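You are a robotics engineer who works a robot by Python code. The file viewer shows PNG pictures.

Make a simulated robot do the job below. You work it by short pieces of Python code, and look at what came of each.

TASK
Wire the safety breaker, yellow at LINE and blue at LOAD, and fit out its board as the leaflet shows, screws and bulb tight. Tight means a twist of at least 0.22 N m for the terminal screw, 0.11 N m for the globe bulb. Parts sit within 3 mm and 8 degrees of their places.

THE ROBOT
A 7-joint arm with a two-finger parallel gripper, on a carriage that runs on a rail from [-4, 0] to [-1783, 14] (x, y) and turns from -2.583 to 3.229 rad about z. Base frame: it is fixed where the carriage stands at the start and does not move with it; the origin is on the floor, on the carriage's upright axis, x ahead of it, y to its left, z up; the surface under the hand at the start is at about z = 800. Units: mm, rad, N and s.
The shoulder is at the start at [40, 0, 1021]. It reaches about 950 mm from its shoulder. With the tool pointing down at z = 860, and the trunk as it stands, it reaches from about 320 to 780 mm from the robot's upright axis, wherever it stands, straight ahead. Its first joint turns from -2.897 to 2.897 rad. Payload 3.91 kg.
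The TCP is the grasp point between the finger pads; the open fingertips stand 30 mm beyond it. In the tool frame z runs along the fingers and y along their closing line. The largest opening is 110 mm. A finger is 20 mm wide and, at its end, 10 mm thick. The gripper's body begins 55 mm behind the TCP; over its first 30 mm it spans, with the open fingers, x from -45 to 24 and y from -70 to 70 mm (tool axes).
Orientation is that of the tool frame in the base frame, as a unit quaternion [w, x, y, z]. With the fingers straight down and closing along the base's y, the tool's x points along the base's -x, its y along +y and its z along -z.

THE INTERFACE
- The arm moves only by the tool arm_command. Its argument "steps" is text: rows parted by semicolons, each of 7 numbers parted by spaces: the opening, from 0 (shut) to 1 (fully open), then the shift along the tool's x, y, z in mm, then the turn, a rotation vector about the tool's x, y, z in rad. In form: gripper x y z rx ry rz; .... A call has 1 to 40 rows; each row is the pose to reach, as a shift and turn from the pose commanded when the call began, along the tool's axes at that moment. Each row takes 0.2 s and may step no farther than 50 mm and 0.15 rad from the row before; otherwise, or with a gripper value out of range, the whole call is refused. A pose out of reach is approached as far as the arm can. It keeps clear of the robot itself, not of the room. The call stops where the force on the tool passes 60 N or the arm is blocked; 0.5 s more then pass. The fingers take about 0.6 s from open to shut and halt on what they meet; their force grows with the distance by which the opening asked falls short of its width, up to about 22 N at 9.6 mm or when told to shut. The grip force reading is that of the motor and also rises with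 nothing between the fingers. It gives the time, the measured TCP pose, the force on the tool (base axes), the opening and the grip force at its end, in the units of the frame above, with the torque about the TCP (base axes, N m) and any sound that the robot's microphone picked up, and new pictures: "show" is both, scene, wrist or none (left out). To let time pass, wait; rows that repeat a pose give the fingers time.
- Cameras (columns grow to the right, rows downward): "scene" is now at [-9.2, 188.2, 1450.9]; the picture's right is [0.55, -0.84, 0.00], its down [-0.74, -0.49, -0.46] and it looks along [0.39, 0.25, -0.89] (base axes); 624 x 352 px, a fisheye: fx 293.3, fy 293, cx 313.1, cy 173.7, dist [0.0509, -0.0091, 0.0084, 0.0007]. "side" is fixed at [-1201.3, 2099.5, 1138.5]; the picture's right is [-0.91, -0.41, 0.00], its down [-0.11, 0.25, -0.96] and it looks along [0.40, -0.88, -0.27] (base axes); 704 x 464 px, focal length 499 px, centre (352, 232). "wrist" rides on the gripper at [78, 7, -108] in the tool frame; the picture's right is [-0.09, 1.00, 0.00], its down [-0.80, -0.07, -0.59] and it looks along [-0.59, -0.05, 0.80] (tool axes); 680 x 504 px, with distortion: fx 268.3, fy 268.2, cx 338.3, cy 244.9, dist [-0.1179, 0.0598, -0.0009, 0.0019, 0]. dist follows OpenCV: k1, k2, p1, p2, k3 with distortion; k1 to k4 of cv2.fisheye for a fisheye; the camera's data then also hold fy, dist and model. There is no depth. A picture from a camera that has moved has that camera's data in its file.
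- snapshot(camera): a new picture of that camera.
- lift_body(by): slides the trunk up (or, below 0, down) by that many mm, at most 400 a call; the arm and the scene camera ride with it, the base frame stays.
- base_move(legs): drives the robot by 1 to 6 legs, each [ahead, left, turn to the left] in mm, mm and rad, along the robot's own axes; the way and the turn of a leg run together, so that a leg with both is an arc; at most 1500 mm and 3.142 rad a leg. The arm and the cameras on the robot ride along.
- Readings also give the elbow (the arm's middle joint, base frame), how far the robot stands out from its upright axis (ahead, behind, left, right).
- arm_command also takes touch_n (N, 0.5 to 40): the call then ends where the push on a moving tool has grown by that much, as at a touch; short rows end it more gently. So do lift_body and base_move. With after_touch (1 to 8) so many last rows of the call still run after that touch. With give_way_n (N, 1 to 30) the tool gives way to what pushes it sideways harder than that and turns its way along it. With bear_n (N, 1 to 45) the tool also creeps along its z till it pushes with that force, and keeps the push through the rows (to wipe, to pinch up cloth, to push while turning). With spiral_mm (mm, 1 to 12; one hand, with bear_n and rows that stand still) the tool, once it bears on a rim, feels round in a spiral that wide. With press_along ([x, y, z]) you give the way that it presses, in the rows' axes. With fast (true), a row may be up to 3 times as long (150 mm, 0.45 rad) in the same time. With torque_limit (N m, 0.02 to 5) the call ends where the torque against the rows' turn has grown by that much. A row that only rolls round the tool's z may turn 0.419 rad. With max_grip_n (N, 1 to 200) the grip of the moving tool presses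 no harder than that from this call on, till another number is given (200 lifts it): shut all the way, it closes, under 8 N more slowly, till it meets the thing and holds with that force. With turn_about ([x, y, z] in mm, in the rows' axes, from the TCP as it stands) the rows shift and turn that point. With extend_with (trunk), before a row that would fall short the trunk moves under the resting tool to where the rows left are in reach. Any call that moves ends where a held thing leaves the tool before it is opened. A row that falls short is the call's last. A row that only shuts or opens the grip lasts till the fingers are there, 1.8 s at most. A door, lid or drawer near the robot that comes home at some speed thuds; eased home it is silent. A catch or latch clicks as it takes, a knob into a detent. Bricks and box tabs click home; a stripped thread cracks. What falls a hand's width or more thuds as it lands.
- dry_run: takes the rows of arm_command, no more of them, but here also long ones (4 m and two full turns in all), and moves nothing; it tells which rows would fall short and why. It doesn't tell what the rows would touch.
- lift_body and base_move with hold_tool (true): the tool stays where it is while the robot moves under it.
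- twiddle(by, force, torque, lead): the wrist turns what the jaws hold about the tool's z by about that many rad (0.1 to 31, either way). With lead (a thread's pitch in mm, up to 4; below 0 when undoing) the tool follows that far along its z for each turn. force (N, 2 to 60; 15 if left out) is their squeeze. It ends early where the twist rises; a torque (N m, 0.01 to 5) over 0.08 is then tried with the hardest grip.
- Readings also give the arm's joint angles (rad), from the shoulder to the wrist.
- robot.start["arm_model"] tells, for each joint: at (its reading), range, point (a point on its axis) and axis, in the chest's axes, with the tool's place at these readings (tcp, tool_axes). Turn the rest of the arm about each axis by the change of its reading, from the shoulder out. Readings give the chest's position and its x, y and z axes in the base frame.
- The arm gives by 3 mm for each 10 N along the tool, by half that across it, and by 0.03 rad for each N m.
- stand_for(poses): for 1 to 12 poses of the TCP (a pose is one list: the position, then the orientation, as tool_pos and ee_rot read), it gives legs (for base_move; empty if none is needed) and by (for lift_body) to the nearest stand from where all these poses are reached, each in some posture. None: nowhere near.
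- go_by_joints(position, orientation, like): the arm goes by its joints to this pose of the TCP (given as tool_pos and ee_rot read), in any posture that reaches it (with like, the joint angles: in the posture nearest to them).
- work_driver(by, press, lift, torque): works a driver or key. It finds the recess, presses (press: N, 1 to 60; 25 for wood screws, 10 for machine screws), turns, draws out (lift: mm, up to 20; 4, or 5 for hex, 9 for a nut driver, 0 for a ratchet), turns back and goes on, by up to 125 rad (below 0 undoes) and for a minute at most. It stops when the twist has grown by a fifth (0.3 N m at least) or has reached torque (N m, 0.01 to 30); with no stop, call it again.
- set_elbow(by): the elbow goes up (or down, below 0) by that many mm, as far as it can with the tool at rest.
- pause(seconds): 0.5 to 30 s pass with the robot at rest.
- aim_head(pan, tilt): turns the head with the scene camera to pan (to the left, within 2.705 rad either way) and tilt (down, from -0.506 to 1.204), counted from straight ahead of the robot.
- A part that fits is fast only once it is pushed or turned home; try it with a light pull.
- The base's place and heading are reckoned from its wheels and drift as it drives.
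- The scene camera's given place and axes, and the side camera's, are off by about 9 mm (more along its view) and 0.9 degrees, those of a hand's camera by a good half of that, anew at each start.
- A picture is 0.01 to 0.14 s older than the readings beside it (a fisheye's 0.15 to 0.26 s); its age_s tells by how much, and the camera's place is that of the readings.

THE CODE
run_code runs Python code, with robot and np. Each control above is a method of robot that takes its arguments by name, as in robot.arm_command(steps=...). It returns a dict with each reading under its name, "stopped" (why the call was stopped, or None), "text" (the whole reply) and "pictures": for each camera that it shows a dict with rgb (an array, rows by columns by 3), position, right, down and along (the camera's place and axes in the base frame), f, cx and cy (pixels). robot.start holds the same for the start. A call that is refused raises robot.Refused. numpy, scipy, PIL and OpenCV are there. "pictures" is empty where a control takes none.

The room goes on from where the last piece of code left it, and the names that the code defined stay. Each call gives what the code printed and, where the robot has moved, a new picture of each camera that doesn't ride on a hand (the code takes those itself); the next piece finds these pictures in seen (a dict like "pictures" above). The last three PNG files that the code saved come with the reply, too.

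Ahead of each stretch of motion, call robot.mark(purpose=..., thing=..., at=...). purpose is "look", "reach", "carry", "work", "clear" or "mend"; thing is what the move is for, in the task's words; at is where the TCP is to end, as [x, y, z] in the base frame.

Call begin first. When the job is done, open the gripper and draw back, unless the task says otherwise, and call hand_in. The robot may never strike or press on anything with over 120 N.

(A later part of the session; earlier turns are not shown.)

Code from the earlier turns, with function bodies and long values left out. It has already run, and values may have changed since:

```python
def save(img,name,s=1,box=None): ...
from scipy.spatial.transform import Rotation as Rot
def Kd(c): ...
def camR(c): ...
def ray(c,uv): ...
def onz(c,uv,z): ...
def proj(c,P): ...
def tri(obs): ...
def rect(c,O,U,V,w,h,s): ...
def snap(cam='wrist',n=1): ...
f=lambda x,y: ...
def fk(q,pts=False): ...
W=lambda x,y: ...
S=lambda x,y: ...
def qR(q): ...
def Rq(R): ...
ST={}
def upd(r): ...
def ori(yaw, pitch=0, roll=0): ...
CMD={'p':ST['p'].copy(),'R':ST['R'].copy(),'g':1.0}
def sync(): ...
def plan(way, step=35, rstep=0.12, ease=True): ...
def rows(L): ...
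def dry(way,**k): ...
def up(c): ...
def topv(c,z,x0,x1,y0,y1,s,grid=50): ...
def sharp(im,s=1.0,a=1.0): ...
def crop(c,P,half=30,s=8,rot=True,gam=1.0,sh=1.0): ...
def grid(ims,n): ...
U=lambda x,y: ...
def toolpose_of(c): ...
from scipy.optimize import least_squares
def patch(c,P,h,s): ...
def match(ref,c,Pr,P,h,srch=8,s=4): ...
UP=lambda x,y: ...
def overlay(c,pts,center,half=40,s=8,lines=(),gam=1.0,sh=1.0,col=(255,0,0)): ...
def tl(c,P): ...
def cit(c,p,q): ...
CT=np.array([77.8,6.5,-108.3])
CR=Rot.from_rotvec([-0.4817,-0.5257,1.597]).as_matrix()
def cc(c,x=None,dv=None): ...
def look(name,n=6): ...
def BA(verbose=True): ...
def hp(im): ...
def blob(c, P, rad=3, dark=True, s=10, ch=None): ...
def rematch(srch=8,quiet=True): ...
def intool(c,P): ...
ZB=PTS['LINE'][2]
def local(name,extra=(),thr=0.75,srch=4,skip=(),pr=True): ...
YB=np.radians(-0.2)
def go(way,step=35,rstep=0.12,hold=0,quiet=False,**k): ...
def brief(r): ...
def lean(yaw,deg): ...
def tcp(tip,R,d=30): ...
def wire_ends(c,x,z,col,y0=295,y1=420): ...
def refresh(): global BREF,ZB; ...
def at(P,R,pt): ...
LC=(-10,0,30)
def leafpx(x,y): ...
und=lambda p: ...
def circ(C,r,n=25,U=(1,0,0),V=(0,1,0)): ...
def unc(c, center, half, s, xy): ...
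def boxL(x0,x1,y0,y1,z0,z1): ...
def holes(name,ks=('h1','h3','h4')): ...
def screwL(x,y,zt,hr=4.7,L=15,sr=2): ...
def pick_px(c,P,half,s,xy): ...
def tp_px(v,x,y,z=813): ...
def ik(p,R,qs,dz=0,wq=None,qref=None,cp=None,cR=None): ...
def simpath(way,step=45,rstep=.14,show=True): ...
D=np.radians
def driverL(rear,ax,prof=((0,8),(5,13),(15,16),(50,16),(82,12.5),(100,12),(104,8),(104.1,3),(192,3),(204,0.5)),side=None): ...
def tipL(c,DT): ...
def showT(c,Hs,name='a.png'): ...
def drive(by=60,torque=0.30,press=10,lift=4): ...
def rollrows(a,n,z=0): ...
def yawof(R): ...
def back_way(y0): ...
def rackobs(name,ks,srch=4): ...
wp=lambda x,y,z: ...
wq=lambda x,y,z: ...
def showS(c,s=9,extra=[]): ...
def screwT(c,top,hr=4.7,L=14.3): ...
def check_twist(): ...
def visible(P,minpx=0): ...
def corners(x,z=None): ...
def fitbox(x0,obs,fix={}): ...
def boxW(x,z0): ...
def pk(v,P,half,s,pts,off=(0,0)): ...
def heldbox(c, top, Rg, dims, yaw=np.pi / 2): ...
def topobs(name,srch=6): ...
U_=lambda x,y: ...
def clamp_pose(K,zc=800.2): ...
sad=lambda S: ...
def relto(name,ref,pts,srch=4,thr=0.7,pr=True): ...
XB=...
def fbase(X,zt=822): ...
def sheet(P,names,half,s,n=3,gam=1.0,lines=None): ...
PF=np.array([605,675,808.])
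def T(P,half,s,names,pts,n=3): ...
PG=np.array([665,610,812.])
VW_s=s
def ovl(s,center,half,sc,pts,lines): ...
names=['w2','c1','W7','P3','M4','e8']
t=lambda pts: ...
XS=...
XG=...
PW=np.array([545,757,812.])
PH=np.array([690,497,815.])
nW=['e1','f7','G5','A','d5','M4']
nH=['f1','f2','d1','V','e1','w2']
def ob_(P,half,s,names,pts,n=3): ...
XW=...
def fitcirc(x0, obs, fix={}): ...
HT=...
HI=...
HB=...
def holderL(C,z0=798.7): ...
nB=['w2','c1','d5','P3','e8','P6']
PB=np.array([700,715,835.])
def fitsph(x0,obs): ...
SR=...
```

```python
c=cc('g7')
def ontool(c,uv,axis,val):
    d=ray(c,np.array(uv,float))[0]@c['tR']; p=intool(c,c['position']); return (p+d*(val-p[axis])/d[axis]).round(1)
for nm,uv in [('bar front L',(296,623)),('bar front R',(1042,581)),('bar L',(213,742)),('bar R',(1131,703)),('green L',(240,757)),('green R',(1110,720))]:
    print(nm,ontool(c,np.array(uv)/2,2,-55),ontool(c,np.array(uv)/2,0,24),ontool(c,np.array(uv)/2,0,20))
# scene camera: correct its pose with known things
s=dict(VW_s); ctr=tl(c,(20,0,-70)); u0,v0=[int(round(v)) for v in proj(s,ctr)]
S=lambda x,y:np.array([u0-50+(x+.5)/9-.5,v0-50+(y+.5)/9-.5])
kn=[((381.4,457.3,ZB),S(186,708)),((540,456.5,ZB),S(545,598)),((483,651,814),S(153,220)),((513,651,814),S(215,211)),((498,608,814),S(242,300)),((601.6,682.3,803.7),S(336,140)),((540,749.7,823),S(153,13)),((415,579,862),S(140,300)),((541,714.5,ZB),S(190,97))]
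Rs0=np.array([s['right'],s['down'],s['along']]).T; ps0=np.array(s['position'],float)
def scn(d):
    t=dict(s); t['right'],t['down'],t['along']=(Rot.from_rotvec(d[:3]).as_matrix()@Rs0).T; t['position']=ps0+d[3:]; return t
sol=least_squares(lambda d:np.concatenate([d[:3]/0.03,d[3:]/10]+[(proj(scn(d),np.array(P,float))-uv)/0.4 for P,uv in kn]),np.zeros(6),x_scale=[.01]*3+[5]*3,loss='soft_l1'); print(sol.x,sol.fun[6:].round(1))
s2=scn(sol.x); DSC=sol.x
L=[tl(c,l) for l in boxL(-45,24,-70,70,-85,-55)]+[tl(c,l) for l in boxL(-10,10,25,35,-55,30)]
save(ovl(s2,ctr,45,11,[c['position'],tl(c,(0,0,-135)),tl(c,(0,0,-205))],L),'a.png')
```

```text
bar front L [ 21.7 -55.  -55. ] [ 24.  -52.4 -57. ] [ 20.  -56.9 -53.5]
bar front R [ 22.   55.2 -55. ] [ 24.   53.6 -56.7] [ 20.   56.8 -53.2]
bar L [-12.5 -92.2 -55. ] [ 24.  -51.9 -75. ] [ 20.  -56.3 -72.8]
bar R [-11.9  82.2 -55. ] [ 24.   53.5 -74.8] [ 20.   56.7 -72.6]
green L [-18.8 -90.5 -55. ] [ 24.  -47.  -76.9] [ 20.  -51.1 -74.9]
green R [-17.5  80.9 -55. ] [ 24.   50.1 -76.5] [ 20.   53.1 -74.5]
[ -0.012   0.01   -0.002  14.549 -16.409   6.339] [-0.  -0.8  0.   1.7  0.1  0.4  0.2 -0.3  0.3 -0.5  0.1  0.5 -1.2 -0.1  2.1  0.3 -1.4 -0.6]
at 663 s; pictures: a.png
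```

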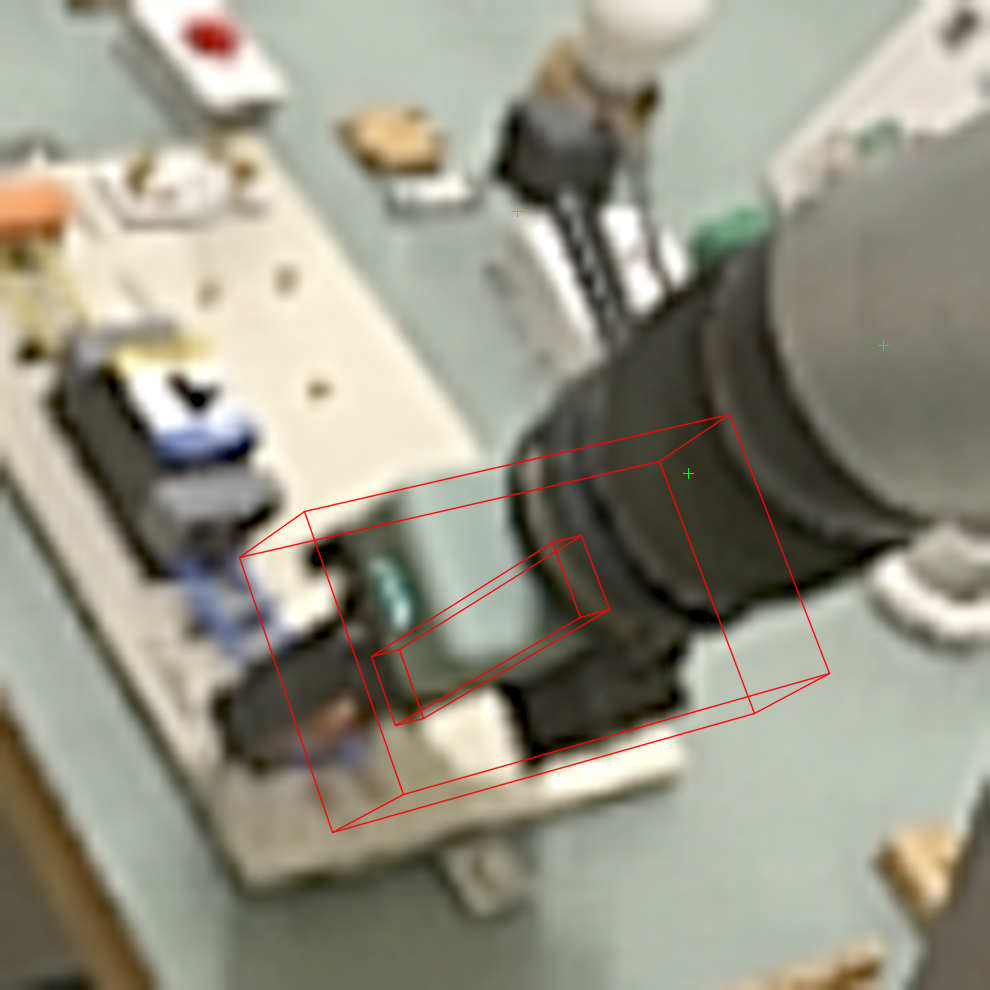

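```python
def bx(x0,x1,y0,y1,zt): return np.array([(x0+x1)/2,(y0+y1)/2,0,x1-x0,y1-y0,zt])
ENV=dict(bench=bx(347,1000,-500,1800,798.7),board=bx(381.5,540.5,456,716,ZB),breaker=bx(400.5,432,567,605,850),lever=bx(409,422,572,587,862.5),
 covB=bx(398,434.5,549,567,841.5),covL=bx(398,434.5,605,623,841.5),wires=bx(405,428,460,712,823.5),clB=bx(396.5,435.5,483,497,831.5),clL=bx(397,436,674,688,831.5),
 fbase=XB.copy(),clipN=bx(474.8,487,685.6,702,823),clipF=bx(507.9,520,685.6,702,823),
 p1=bx(480,486,648,654,817),p2=bx(510,516,648,654,817),p3=bx(495,501,605,611,817),p4=bx(495,501,560,566,817),p5=bx(492,504,492,504,819),
 socket=XS.copy(),green=XG.copy(),switch=XW.copy(),button=bx(529,551,739,761,825),hbase=bx(657.5,713,469.5,525,810.5),htube=bx(667,703.5,479,515,832.2),
 stand=bx(669.5,712,687.5,730,820.5),bulb=bx(669,713,687,731,878),cradle=bx(585.5,616.5,698.6,722,805),posts=bx(587,614,701.5,719,809.5),
 tray=bx(495,548,788,900,818),other=bx(360,760,795,1000,812),leaflet=bx(750,800,245,675,860),leaf2=bx(775,900,245,1100,1000),block=bx(588,616,288,422,815))
def surf(x0,x1,y0,y1,z0,z1,d=2.5):
    g=[np.linspace(a,b,max(2,int(np.ceil((b-a)/d))+1)) for a,b in ((x0,x1),(y0,y1),(z0,z1))]
    X,Y,Z=np.meshgrid(*g,indexing='ij'); m=(X==x0)|(X==x1)|(Y==y0)|(Y==y1)|(Z==z0)|(Z==z1); return np.c_[X[m],Y[m],Z[m]]
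def cyl(r,z0,z1): return np.concatenate([circ((0,0,z),r,37) for z in np.arange(z0,z1+.1,5)])
HP=dict(bar=surf(-24,24,-56,56,-100,-55,4),box=surf(-45,-22,-25,25,-110,-55,4),cam=CT+surf(-15,15,-15,15,-27,2,4)@CR.T,neck=cyl(38,-135,-100),wrist=cyl(48,-250,-135))
FT=surf(-10,10,0,10,8,30,2); FR=surf(-10,10,0,16,-55,8,3)
def sdf(P,B):
    c_,s_=np.cos(B[2]),np.sin(B[2]); d=P[:,:2]-B[:2]
    q=np.c_[np.abs(d[:,0]*c_+d[:,1]*s_)-B[3]/2,np.abs(-d[:,0]*s_+d[:,1]*c_)-B[4]/2,P[:,2]-B[5]]
    return np.linalg.norm(np.maximum(q,0),axis=1)+np.minimum(q.max(1),0)
def clear(p,R,w,skip=(),thr=12,extra={}):
    parts=dict(HP); F=np.vstack([FT,FR]); parts['f+']=F+[0,w/2,0]; parts['f-']=F*[1,-1,1]-[0,w/2,0]; parts.update(extra); o=[]
    for k,Q in parts.items():
        W=p+Q@R.T; ctr=W.mean(0); rad=np.linalg.norm(W-ctr,axis=1).max()
        for e,B in ENV.items():
            if e in skip or (k,e) in skip or sdf(ctr[None],B)[0]>rad+thr: continue
            d=sdf(W,B).min()
            if d<thr: o.append((round(float(d),1),k,e))
    return sorted(o)
def reach(p,R): w=np.array(p)-205*R[:,2]; return round(float(np.hypot(w[0]-26,w[1]-31)),1),round(float(w[2]))
def oT(psi,al,th=0): return Rot.from_euler('z',D(psi)).as_matrix()@Rot.from_euler('x',D(th)).as_matrix()@ori(np.pi,-D(al))
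def oU(psi,al,th=0): return Rot.from_euler('z',D(psi)).as_matrix()@Rot.from_euler('x',D(th)).as_matrix()@ori(0,D(al))
FU=np.array([601.6,682.3,803.7])
for psi,al,th in [(5,50,8),(3,52,8),(4,52,7),(5,52,6),(0,54,8),(8,50,6),(2,55,6)]:
    R=oT(psi,al,th); zc=799.0+17*np.sin(D(th)); dep=(FU[2]-zc)/np.cos(D(th))
    dn=Rot.from_euler('z',D(psi)).apply([0,np.sin(D(th)),-np.cos(D(th))])
    p=at(FU+[1,0,0]+dep*dn,R,LC)
    q,e,_=ik(p,R,np.array([0,1.3,0,.6,-.8,.8,-2.2]))
    print(psi,al,th,'depth %.1f'%dep,reach(p,R),q.round(2),round(e,1),clear(p,R,14,thr=9))
for al in (48,50,52,55):
    R=oT(0,al); p=at((498.4,693.8,818),R,LC); q,e,_=ik(p,R,np.array([0,1.3,0,.6,-.8,.8,-2.2])); print(al,reach(p,R),q.round(2),round(e,1),clear(p,R,14))
```

```text
5 50 8 depth 2.4 (736.3, 959) [-0.15  1.4  -0.07  0.47 -0.8   0.77 -1.7 ] 0.0 [(-0.8, 'f-', 'cradle'), (0.3, 'f+', 'bench'), (2.1, 'f-', 'posts'), (3.6, 'f-', 'bench'), (4.3, 'f+', 'socket'), (7.9, 'box', 'clipF'), (8.8, 'box', 'p2')]
3 52 8 depth 2.4 (738.1, 952) [-0.17  1.43 -0.1   0.42 -0.82  0.81 -1.65] 0.0 [(-0.8, 'f-', 'cradle'), (0.3, 'f+', 'bench'), (2.1, 'f-', 'posts'), (3.6, 'f-', 'bench'), (4.5, 'box', 'clipF'), (5.4, 'box', 'p2'), (5.5, 'f+', 'socket')]
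4 52 7 depth 2.6 (737.9, 952) [-0.16  1.43 -0.09  0.42 -0.82  0.81 -1.68] 0.0 [(-0.9, 'f-', 'cradle'), (0.3, 'f+', 'bench'), (2.0, 'f-', 'posts'), (3.2, 'f-', 'bench'), (4.3, 'box', 'clipF'), (5.5, 'f+', 'socket'), (5.6, 'box', 'p2')]
5 52 6 depth 2.9 (737.7, 953) [-0.16  1.43 -0.09  0.43 -0.82  0.81 -1.7 ] 0.0 [(-0.8, 'f-', 'cradle'), (0.3, 'f+', 'bench'), (2.1, 'f-', 'posts'), (2.8, 'f-', 'bench'), (3.8, 'box', 'clipF'), (5.6, 'f+', 'socket'), (5.8, 'box', 'p2')]
0 54 8 depth 2.4 (743.3, 946) [-0.17  1.54 -0.06  0.2  -0.86  0.93 -1.66] 1.2 [(-0.9, 'f-', 'cradle'), (0.3, 'f+', 'bench'), (0.7, 'box', 'clipF'), (2.0, 'f-', 'posts'), (2.5, 'box', 'p2'), (3.6, 'f-', 'bench'), (7.6, 'box', 'fbase'), (7.6, 'f+', 'socket')]
8 50 6 depth 2.9 (734.1, 959) [-0.15  1.38 -0.07  0.51 -0.8   0.74 -1.76] 0.0 [(-0.8, 'f-', 'cradle'), (0.3, 'f+', 'bench'), (2.1, 'f-', 'posts'), (2.8, 'f-', 'bench'), (4.7, 'f+', 'socket'), (7.3, 'box', 'clipF')]
2 55 6 depth 2.9 (741.3, 943) [-0.18  1.52 -0.1   0.27 -0.85  0.9  -1.67] 0.0 [(-1.2, 'box', 'clipF'), (-0.9, 'f-', 'cradle'), (0.3, 'f+', 'bench'), (1.1, 'box', 'p2'), (2.0, 'f-', 'posts'), (2.8, 'f-', 'bench'), (5.8, 'box', 'fbase'), (7.7, 'f+', 'socket'), (8.0, 'box', 'board')]
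48 (729.4, 983) [-0.31  1.3  -0.1   0.59 -0.8   1.02 -1.62] 0.0 [(2.4, 'f+', 'fbase'), (2.4, 'f-', 'fbase'), (3.7, 'f+', 'clipF'), (3.7, 'f-', 'clipF'), (3.9, 'f+', 'clipN'), (3.9, 'f-', 'clipN'), (7.9, 'f+', 'board'), (7.9, 'f-', 'board')]
50 (727.0, 977) [-0.33  1.3  -0.12  0.62 -0.82  1.   -1.58] 0.0 [(2.4, 'f+', 'fbase'), (2.4, 'f-', 'fbase'), (3.5, 'f+', 'clipN'), (3.5, 'f-', 'clipN'), (4.1, 'f+', 'clipF'), (4.1, 'f-', 'clipF'), (7.9, 'f+', 'board'), (7.9, 'f-', 'board')]
52 (724.8, 971) [-0.35  1.3  -0.15  0.65 -0.85  0.99 -1.54] 0.0 [(2.4, 'f+', 'fbase'), (2.4, 'f-', 'fbase'), (3.1, 'f+', 'clipN'), (3.1, 'f-', 'clipN'), (4.4, 'f+', 'clipF'), (4.4, 'f-', 'clipF'), (7.9, 'f+', 'board'), (7.9, 'f-', 'board'), (11.3, 'box', 'clL')]
55 (721.7, 961) [-0.37  1.3  -0.19  0.68 -0.88  0.97 -1.48] 0.0 [(2.4, 'f+', 'fbase'), (2.4, 'f-', 'fbase'), (2.5, 'f+', 'clipN'), (2.5, 'f-', 'clipN'), (4.9, 'f+', 'clipF'), (4.9, 'f-', 'clipF'), (6.6, 'box', 'clL'), (7.9, 'f+', 'board'), (7.9, 'f-', 'board')]
at 663 s; pictures: none, as the robot has not moved
```

```python
from scipy.interpolate import PchipInterpolator
def oG(psi,al,th,ro): return oU(psi,al,th)@Rot.from_euler('z',D(ro)).as_matrix()
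def path(keys,step=35,rstep=0.14,pt=(0,0,0),ease=3):
    # keys: rows x,y,z,psi,al,th,roll,g of the tool point pt; smooth curve, evenly cut, easing out
    K=np.array(keys,float); f=PchipInterpolator(np.arange(len(K)),K); u=np.linspace(0,len(K)-1,600); V=f(u)
    Rs=[oG(*v[3:7]) for v in V]; Ps=np.array([at(v[:3],R,pt) for v,R in zip(V,Rs)])
    cst=np.r_[0,np.cumsum([max(np.linalg.norm(Ps[i+1]-Ps[i])/step,np.linalg.norm(Rot.from_matrix(Rs[i].T@Rs[i+1]).as_rotvec())/rstep,1e-6) for i in range(len(u)-1)])]
    tail=[0.65,0.35,0.12][3-ease:] if ease else []; head=[0.5] if ease else []
    n=max(0,int(np.ceil(cst[-1]-sum(tail)-sum(head)))); w=np.array(head+[1.]*n+tail); t=np.cumsum(w)/w.sum()*cst[-1]
    out=[]
    for v in f(np.interp(t,cst,u)): R=oG(*v[3:7]); out.append((at(v[:3],R,pt),R,float(np.clip(v[7],0,1))))
    return out
def check(L,skip=(),thr=8,extra={},w=None):
    q=ST['q'].copy()
    for i,(p,R,g) in enumerate(L):
        q,e,P=ik(p,R,q); cl=clear(p,R,g*110 if w is None else w,skip,thr,extra)
        print(i,p.round(),reach(p,R),q.round(1),round(e,1),cl[:3])
    print(robot.dry_run(steps=rows(L[:40]))['text'])
def run(L,**k): return go(L,step=1e9,rstep=1e9,**k)
print(np.degrees(Rot.from_matrix(oG(90+np.degrees(YB),20,0,180)@CMD['R'].T).as_rotvec()))
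RF=oT(5,50,8); dn=Rot.from_euler('z',D(5)).apply([0,np.sin(D(8)),-np.cos(D(8))])
pF=at(FU+[1,0,0]+2.4*dn,RF,LC); p0=CMD['p']
L=path([[*p0,89.8,20,0,180,.45],[*(p0+[2,2,30]),89.8,20,0,176,.45],[445,520,925,70,22,0,90,.35],[490,590,930,35,30,3,-40,.2],[*(pF+[-28,-22,62]),10,44,7,-160,.14],[*(pF+[-3,-3,20]),5,50,8,-180,.14]],step=40,rstep=0.28)
check(L)
```

```text
[-0. -0. -0.]
0 [416. 484. 876.] (546.4, 1068) [-0.   0.6 -0.1  1.7  0.5  0.7  1.9] 0.0 []
1 [422. 490. 899.] (551.9, 1092) [ 0.   0.6 -0.1  1.6  0.5  0.7  1.8] 0.0 []
2 [428. 498. 910.] (557.0, 1101) [ 0.   0.6 -0.   1.6  0.4  0.7  1.6] 0.0 []
3 [434. 506. 917.] (562.4, 1109) [ 0.1  0.6 -0.   1.6  0.3  0.7  1.4] 0.0 []
4 [440. 514. 923.] (568.1, 1113) [0.1 0.6 0.  1.6 0.2 0.6 1.2] 0.0 []
5 [447. 522. 925.] (574.4, 1115) [0.1 0.6 0.1 1.5 0.2 0.6 1. ] 0.0 []
6 [453. 532. 927.] (581.3, 1115) [0.1 0.6 0.1 1.5 0.1 0.6 0.8] 0.0 []
7 [460. 543. 928.] (588.7, 1115) [ 0.1  0.7  0.1  1.5 -0.   0.6  0.6] 0.0 []
8 [466. 555. 929.] (596.6, 1114) [ 0.1  0.7  0.2  1.4 -0.1  0.6  0.5] 0.0 []
9 [473. 566. 929.] (605.1, 1112) [ 0.1  0.7  0.2  1.4 -0.2  0.6  0.3] 0.0 []
10 [481. 577. 930.] (614.2, 1110) [ 0.1  0.7  0.2  1.4 -0.3  0.6  0.1] 0.0 []
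11 [489. 588. 930.] (623.8, 1108) [ 0.1  0.8  0.2  1.3 -0.4  0.6 -0.1] 0.0 []
12 [497. 599. 929.] (633.7, 1104) [ 0.1  0.8  0.2  1.3 -0.5  0.6 -0.2] 0.0 []
13 [507. 608. 926.] (643.9, 1097) [ 0.1  0.8  0.2  1.2 -0.6  0.6 -0.4] 0.0 []
14 [516. 618. 921.] (654.5, 1088) [ 0.   0.9  0.2  1.2 -0.7  0.6 -0.6] 0.0 []
15 [527. 628. 915.] (665.9, 1077) [ 0.   0.9  0.2  1.1 -0.8  0.7 -0.8] 0.0 []
16 [537. 637. 908.] (678.3, 1065) [ 0.   1.   0.2  1.  -0.9  0.7 -1. ] 0.0 []
17 [549. 648. 899.] (692.2, 1051) [-0.   1.   0.2  0.9 -1.   0.7 -1.2] 0.0 []
18 [565. 661. 883.] (711.1, 1025) [-0.   1.2  0.2  0.8 -1.   0.8 -1.4] 0.0 []
19 [578. 671. 864.] (726.5, 999) [-0.1  1.3  0.2  0.6 -1.1  0.8 -1.6] 0.0 []
20 [583. 674. 853.] (731.7, 984) [-0.1  1.3  0.2  0.6 -1.1  0.8 -1.6] 0.0 []
21 [583. 674. 848.] (732.1, 978) [-0.1  1.3  0.2  0.6 -1.1  0.8 -1.6] 0.0 []
would fall short: row 13, 14, 15, 16, 17, 18, 19, 20, 21, 22 (row 13: joint 7 at its end (1 is at the shoulder); short by 4.0 mm and 1.763 rad; another posture of the arm reaches the last pose; with extend_with the robot looks for a place from which the rows are in reach)
at 663 s; pictures: scene, side
```

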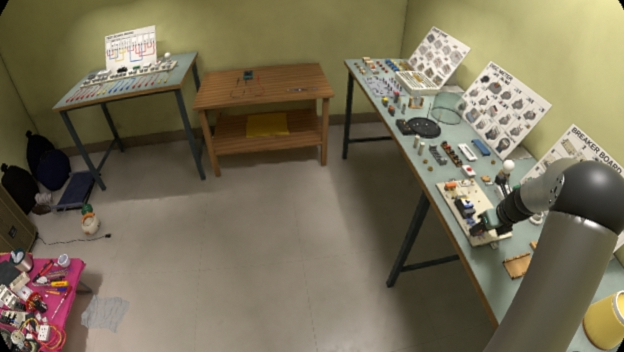

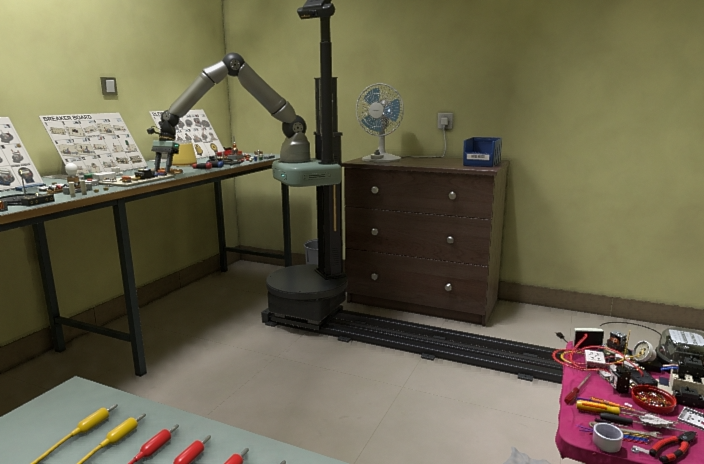

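```python
def rows(L):
    p0,R0_=CMD['p'],CMD['R']; out=[]; last=np.zeros(3)
    for p,R,g in L:
        d=R0_.T@(np.array(p)-p0); rv=Rot.from_matrix(R0_.T@R).as_rotvec(); a=np.linalg.norm(rv)
        if a>1e-6:
            alt=rv*(a-2*np.pi)/a
            if np.linalg.norm(alt-last)<np.linalg.norm(rv-last): rv=alt
        last=rv; out.append('%.4f %.2f %.2f %.2f %.5f %.5f %.5f'%(g,*d,*rv))
    return '; '.join(out)
A=np.array([[float(v) for v in r_.split()] for r_ in rows(L).split(';')]); print(np.linalg.norm(np.diff(A[:,4:],axis=0),axis=1).round(2))
print(robot.dry_run(steps=rows(L))['text'])
```

```text
[0.23 0.27 0.27 0.27 0.27 0.27 0.27 0.27 0.27 0.27 0.27 0.28 0.29 0.3  0.33 0.36 0.43 0.54 0.41 0.15 0.02]
every row is in reach
at 663 s; pictures: scene, side
```

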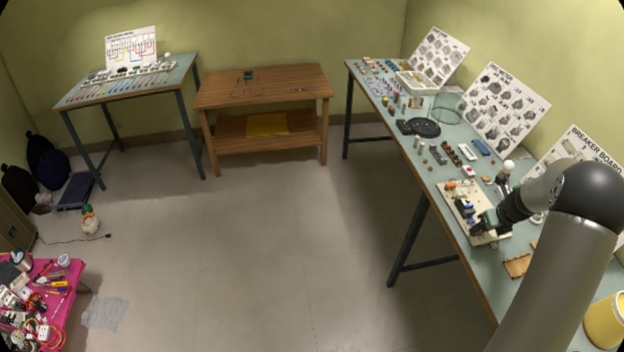

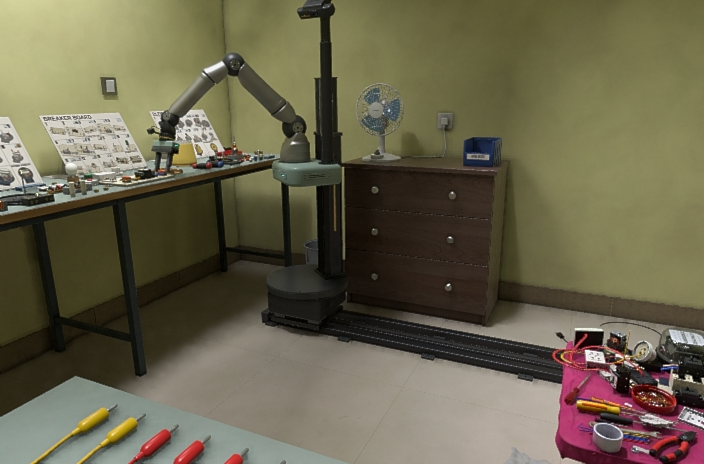

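```python
robot.mark(purpose="reach",thing="fuse",at=[float(v) for v in pF])
r=run(L[:17],fast=True)
c=look('h1')
r=go(L[17:],step=30,rstep=0.13)
c=look('h2'); save(c['rgb'],'a.png',2); save(cc('h1')['rgb'],'b.png',2)
```

```text
t 667.2 p [539.8, 638.2, 907.1] F [0.0, 0.0, 0.4] T [-0.02, 0.0, 0.02] w 16.9 ff 0.1 q [-0.    0.99  0.22  1.01 -0.86  0.69 -1.04] chz 998.2
  err [ 2.493  0.809 -0.758] [-0.008 -0.001  0.004]
t 669.6 p [582.2, 675.6, 846.1] F [-0.5, 1.5, -0.6] T [-0.01, -0.02, 0.0] w 15.1 ff 0.0 q [-0.1   1.34  0.16  0.53 -1.05  0.82 -1.65] chz 998.2
  err [-1.207  1.146 -1.905] [-0.005  0.001  0.004]
at 670 s; pictures: scene, side, a.png, b.png
```

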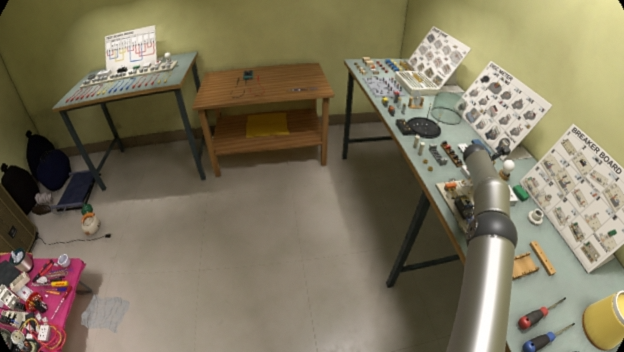

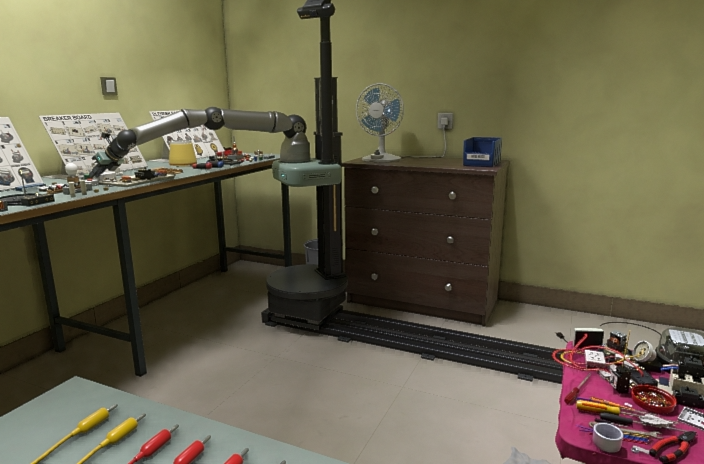

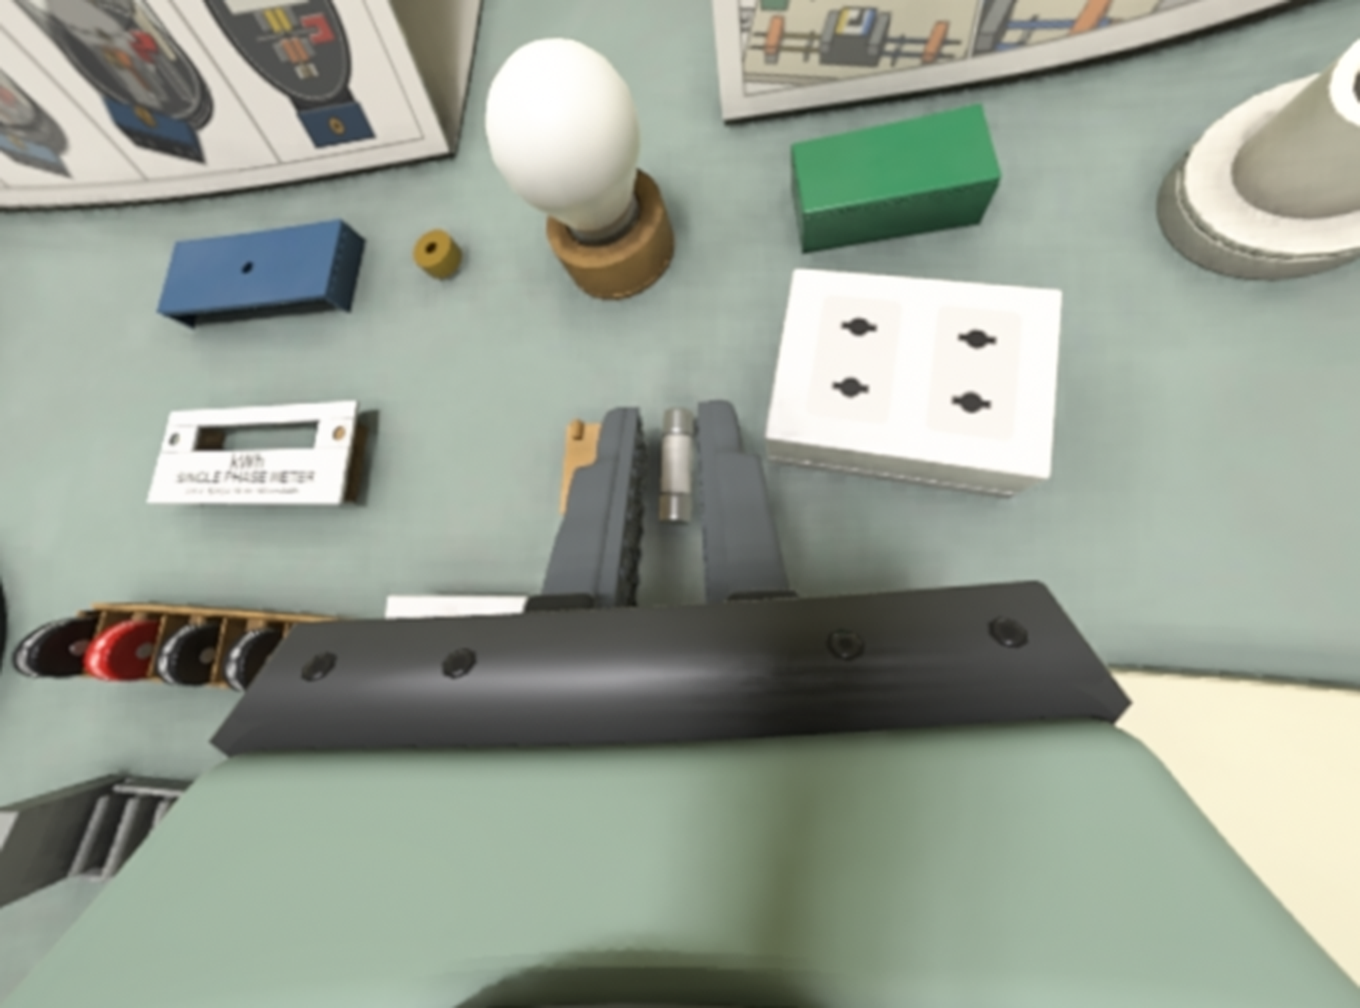

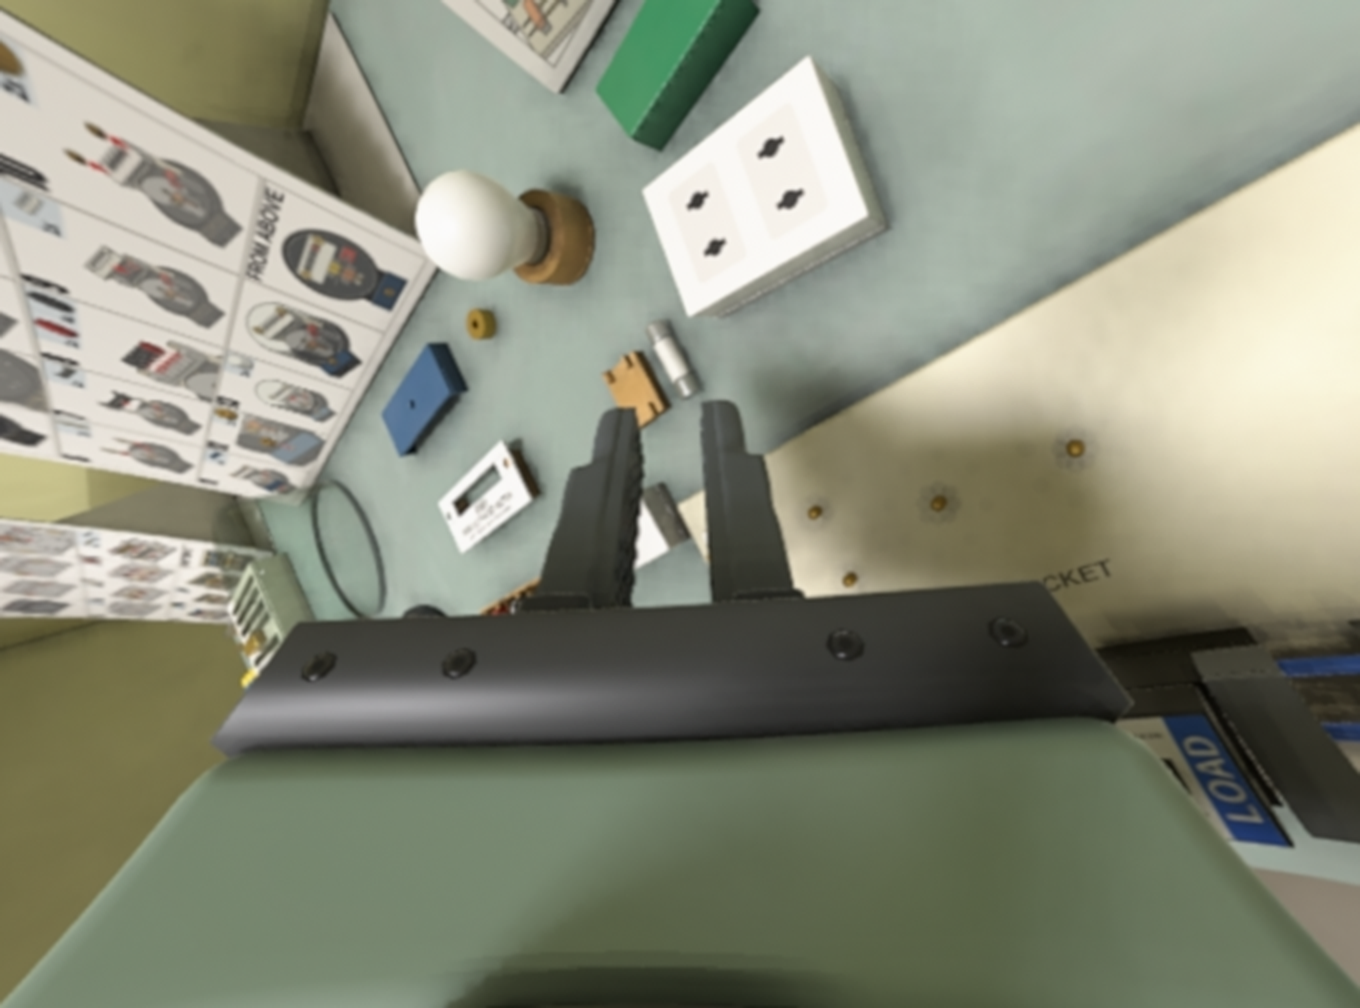

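```python
def fuseL(C,yaw=0,R=None):
    u=np.array([np.cos(yaw),np.sin(yaw),0]); v=np.array([-u[1],u[0],0]); z=np.array([0,0,1.]); C=np.array(C,float)
    L=[circ(C+s*u,5,25,v,z) for s in(-19,-10,10,19)]+[[C-19*u+s*5*v,C+19*u+s*5*v] for s in(-1,1)]
    return L
c=cc('h2'); print(c['tp']-CMD['p'])
Lm=fuseL(FU)+boxW(XS,798.7)+boxW(XG,798.7)+boxW(ENV['cradle'],798.7)+[circ(SR[:3],SR[3]),circ((SR[0],SR[1],798.7),SR[3])]
save(np.rot90(overlay(c,[],(420,180),170,4,Lm),2)[:1000],'a.png')
fing=lambda c,w:[tl(c,l) for s_ in(1,-1) for l in boxL(-10,10,s_*w/2,s_*(w/2+10),8,30)]
save(np.rot90(overlay(c,[],FU,50,10,Lm+fing(c,15.1)),2),'b.png')
sd=snap('side',8); save(ovl(sd,tl(c,(0,0,-60)),32,14,[c['position'],tl(c,LC)],[tl(c,l) for l in boxL(-45,24,-56,56,-85,-55)]),'c.png')
```

```text
[-1.184  1.606 -1.96 ]
at 670 s; pictures: a.png, b.png, c.png
```

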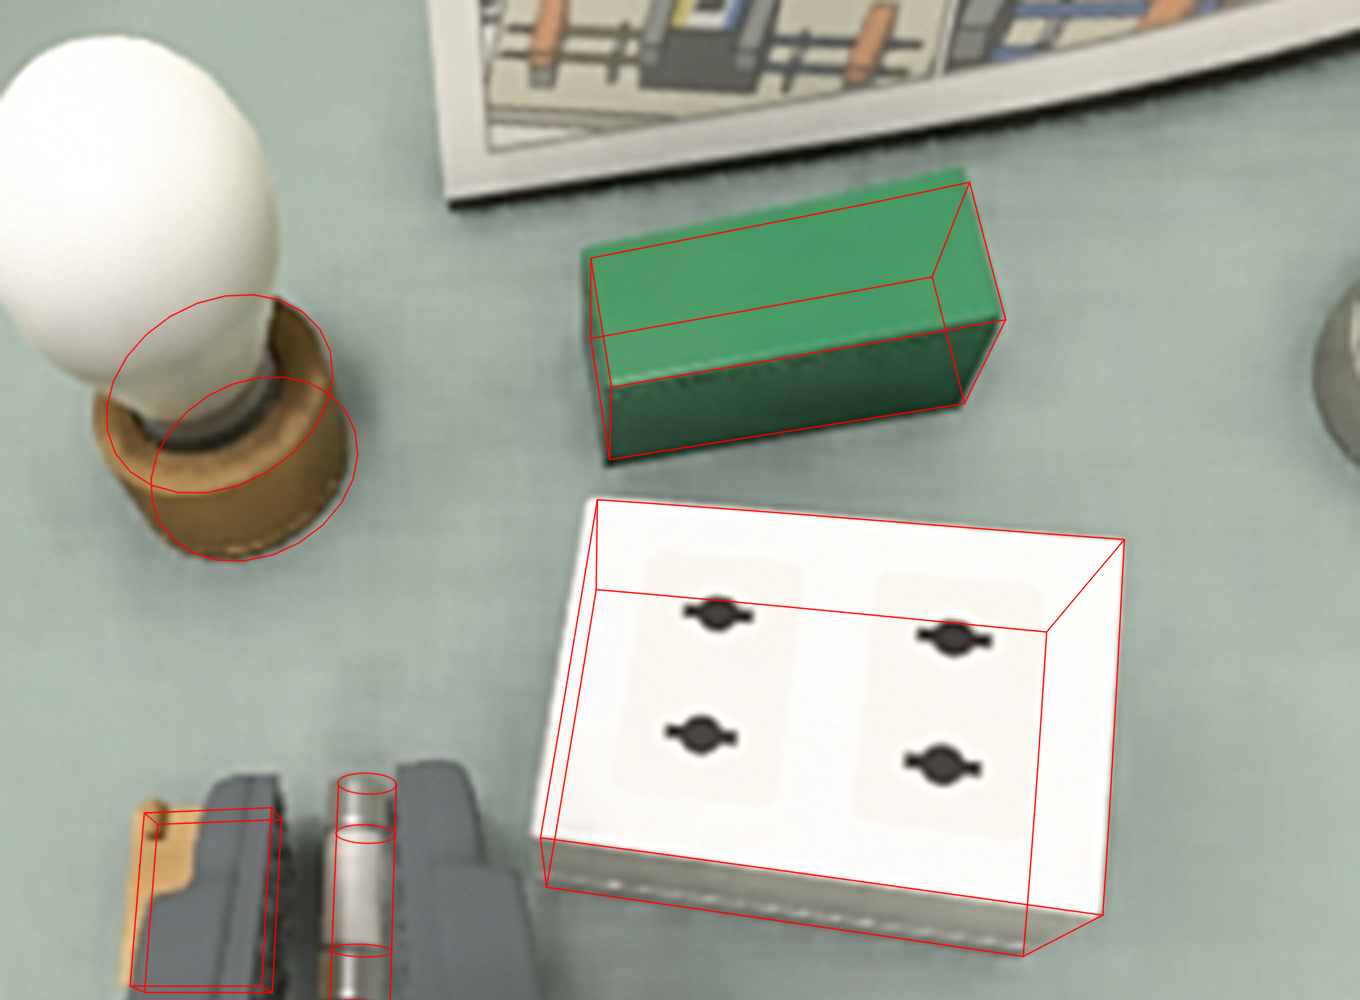

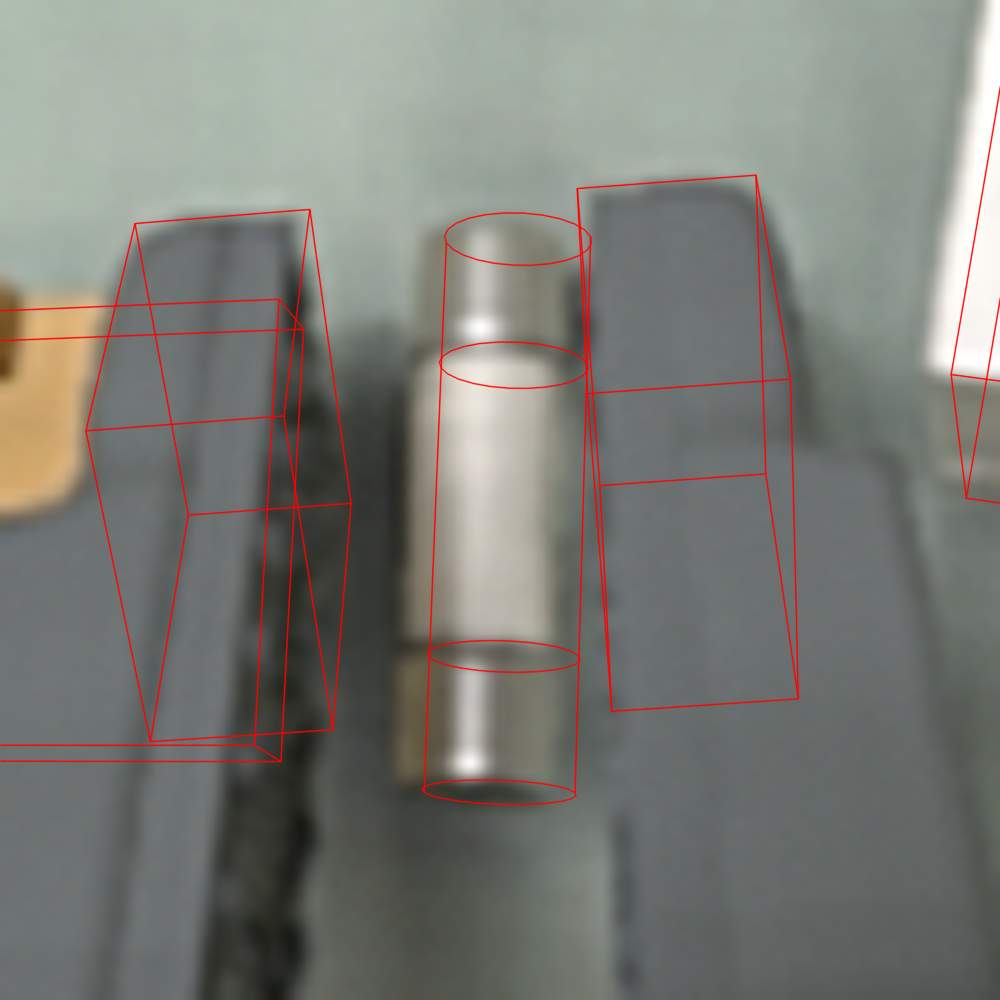

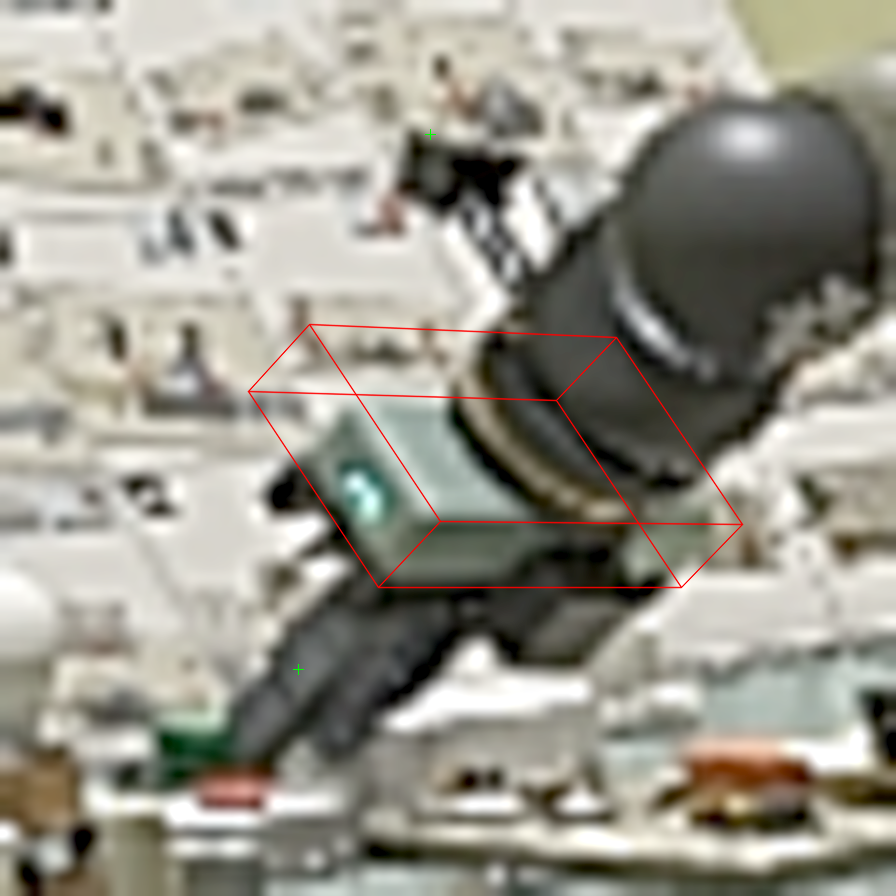

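```python
def uncU(c,center,half,s,xy): n=2*half*s; return unc(c,center,half,s,(n-1-xy[0],n-1-xy[1]))
A_=[onz(c,uncU(c,FU,50,10,xy),803.7) for xy in [(409,400),(566,400),(394,770),(556,775)]]; print(np.round(A_,1))
Fh=FU.copy(); Fh[1]=np.mean(A_,0)[1]; print(Fh)
off=c['tp']-CMD['p']
pF2=at(Fh+[1,-0.3,0]+2.4*dn,RF,LC)-off*[0.7,0.8,0.8]
r=go([(pF2+[0,0,12],RF,None),(pF2+[0,0,8.5],RF,None),(pF2+[0,0,8],RF,None)])
c=look('h3'); print(c['tp']-CMD['p'], tl(c,LC))
save(np.rot90(overlay(c,[tl(c,LC)],FU,50,10,fuseL(Fh)+boxW(ENV['cradle']+[0,Fh[1]-FU[1],0,0,0,0],798.7)+fing(c,15.1)),2),'b.png')
```

```text
[[609.4 689.4 803.7]
 [609.1 678.6 803.7]
 [584.  689.3 803.7]
 [583.7 678.5 803.7]]
[601.6   683.983 803.7  ]
t 670.4 p [587.3, 678.6, 836.1] F [-0.3, -1.2, -0.8] T [-0.02, 0.02, -0.04] w 15.1 ff 0.1 q [-0.1   1.41  0.18  0.42 -1.03  0.84 -1.71] chz 998.2
  err [ 0.064  1.048 -1.473] [-0.005  0.001  0.002]
[ 1.542  0.554 -1.946] [604.876 683.169 808.883]
at 670 s; pictures: scene, side, b.png
```

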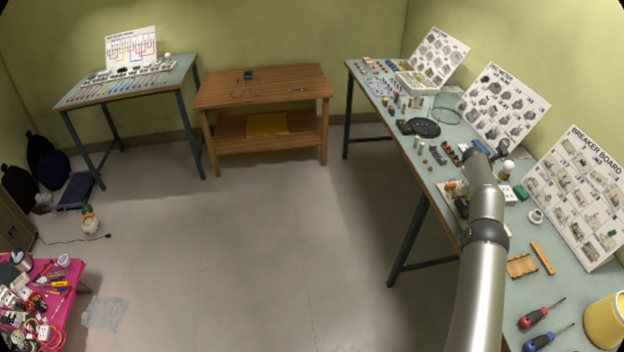

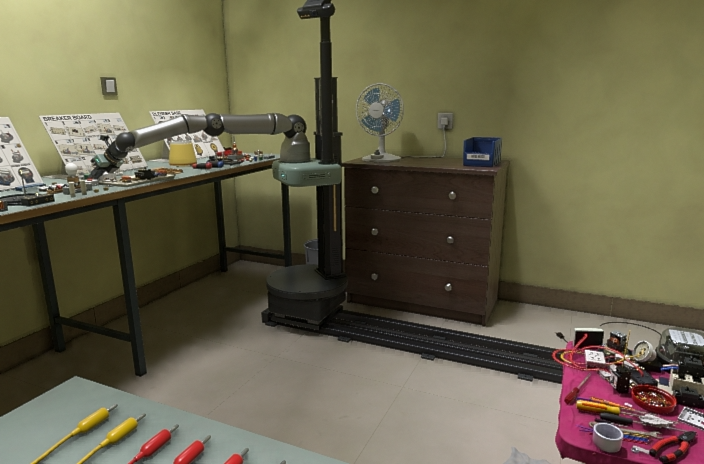

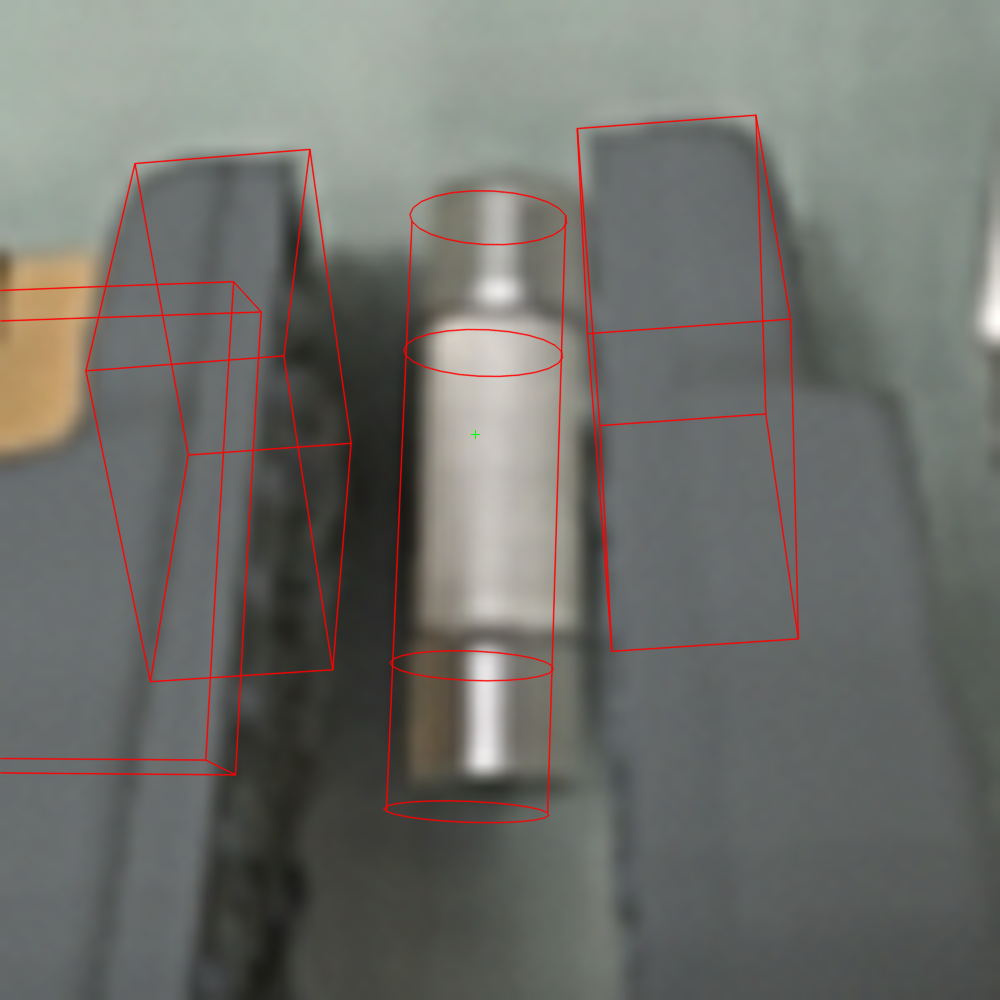

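```python
p0=CMD['p'].copy(); pF3=p0+[-0.8,-0.7,-7.6]
r=go([(pF3+[0,0,z],RF,None) for z in (6,4,2.5,1,0,-1)],touch_n=2.5)
c=look('h4'); print(c['tp']-CMD['p'], tl(c,LC), CMD['p']-pF3)
def lmk(ref,pts,z): return [(*onz(cc(ref),np.array(uv)/2-.25,z)[:2],z,h_) for uv,h_ in pts]
LMS=lmk('h2',[((859,326),7),((977,339),7),((850,386),7),((971,402),7)],825.2)+lmk('h2',[((432,247),6)],806)+lmk('h2',[((726,122),8),((453,155),8)],799)+lmk('h2',[((339,433),6),((248,268),6)],808)
c=relto('h4','h2',LMS); print(tl(c,LC),Fh)
save(np.rot90(overlay(c,[tl(c,LC)],FU,50,10,fuseL(Fh)+fing(c,15.1)),2),'b.png')
```

```text
t 671.9 p [586.9, 677.0, 832.0] F [-0.6, -0.2, -0.2] T [0.01, 0.04, 0.01] w 15.1 ff 0.0 q [-0.1   1.4   0.17  0.44 -1.04  0.83 -1.69] chz 998.2
  > stopped in row 5: the force on the tool changed by as much as was asked; the commanded pose now lies on the row's line, as far along as the tool got
  err [0.464 0.148 0.   ] [-0.006  0.001  0.002]
[-0.316  0.181 -0.216] [602.226 682.143 805.054] [0.    0.    2.027]
h4 dv [ 0.     0.    -0.001  0.445  1.246 -0.204] {0: (0.1, 1.0), 1: (0.0, 1.0), 2: (0.1, 1.0), 3: (0.0, 1.0), 4: (0.2, 1.0), 5: (0.1, 0.99), 6: (0.1, 0.99), 7: (0.0, 1.0), 8: (0.1, 1.0)} tp [586.565 678.279 831.58 ] tp-cmd [ 0.129  1.427 -0.42 ]
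[602.671 683.378 804.847] [601.6   683.983 803.7  ]
at 672 s; pictures: scene, side, b.png
```

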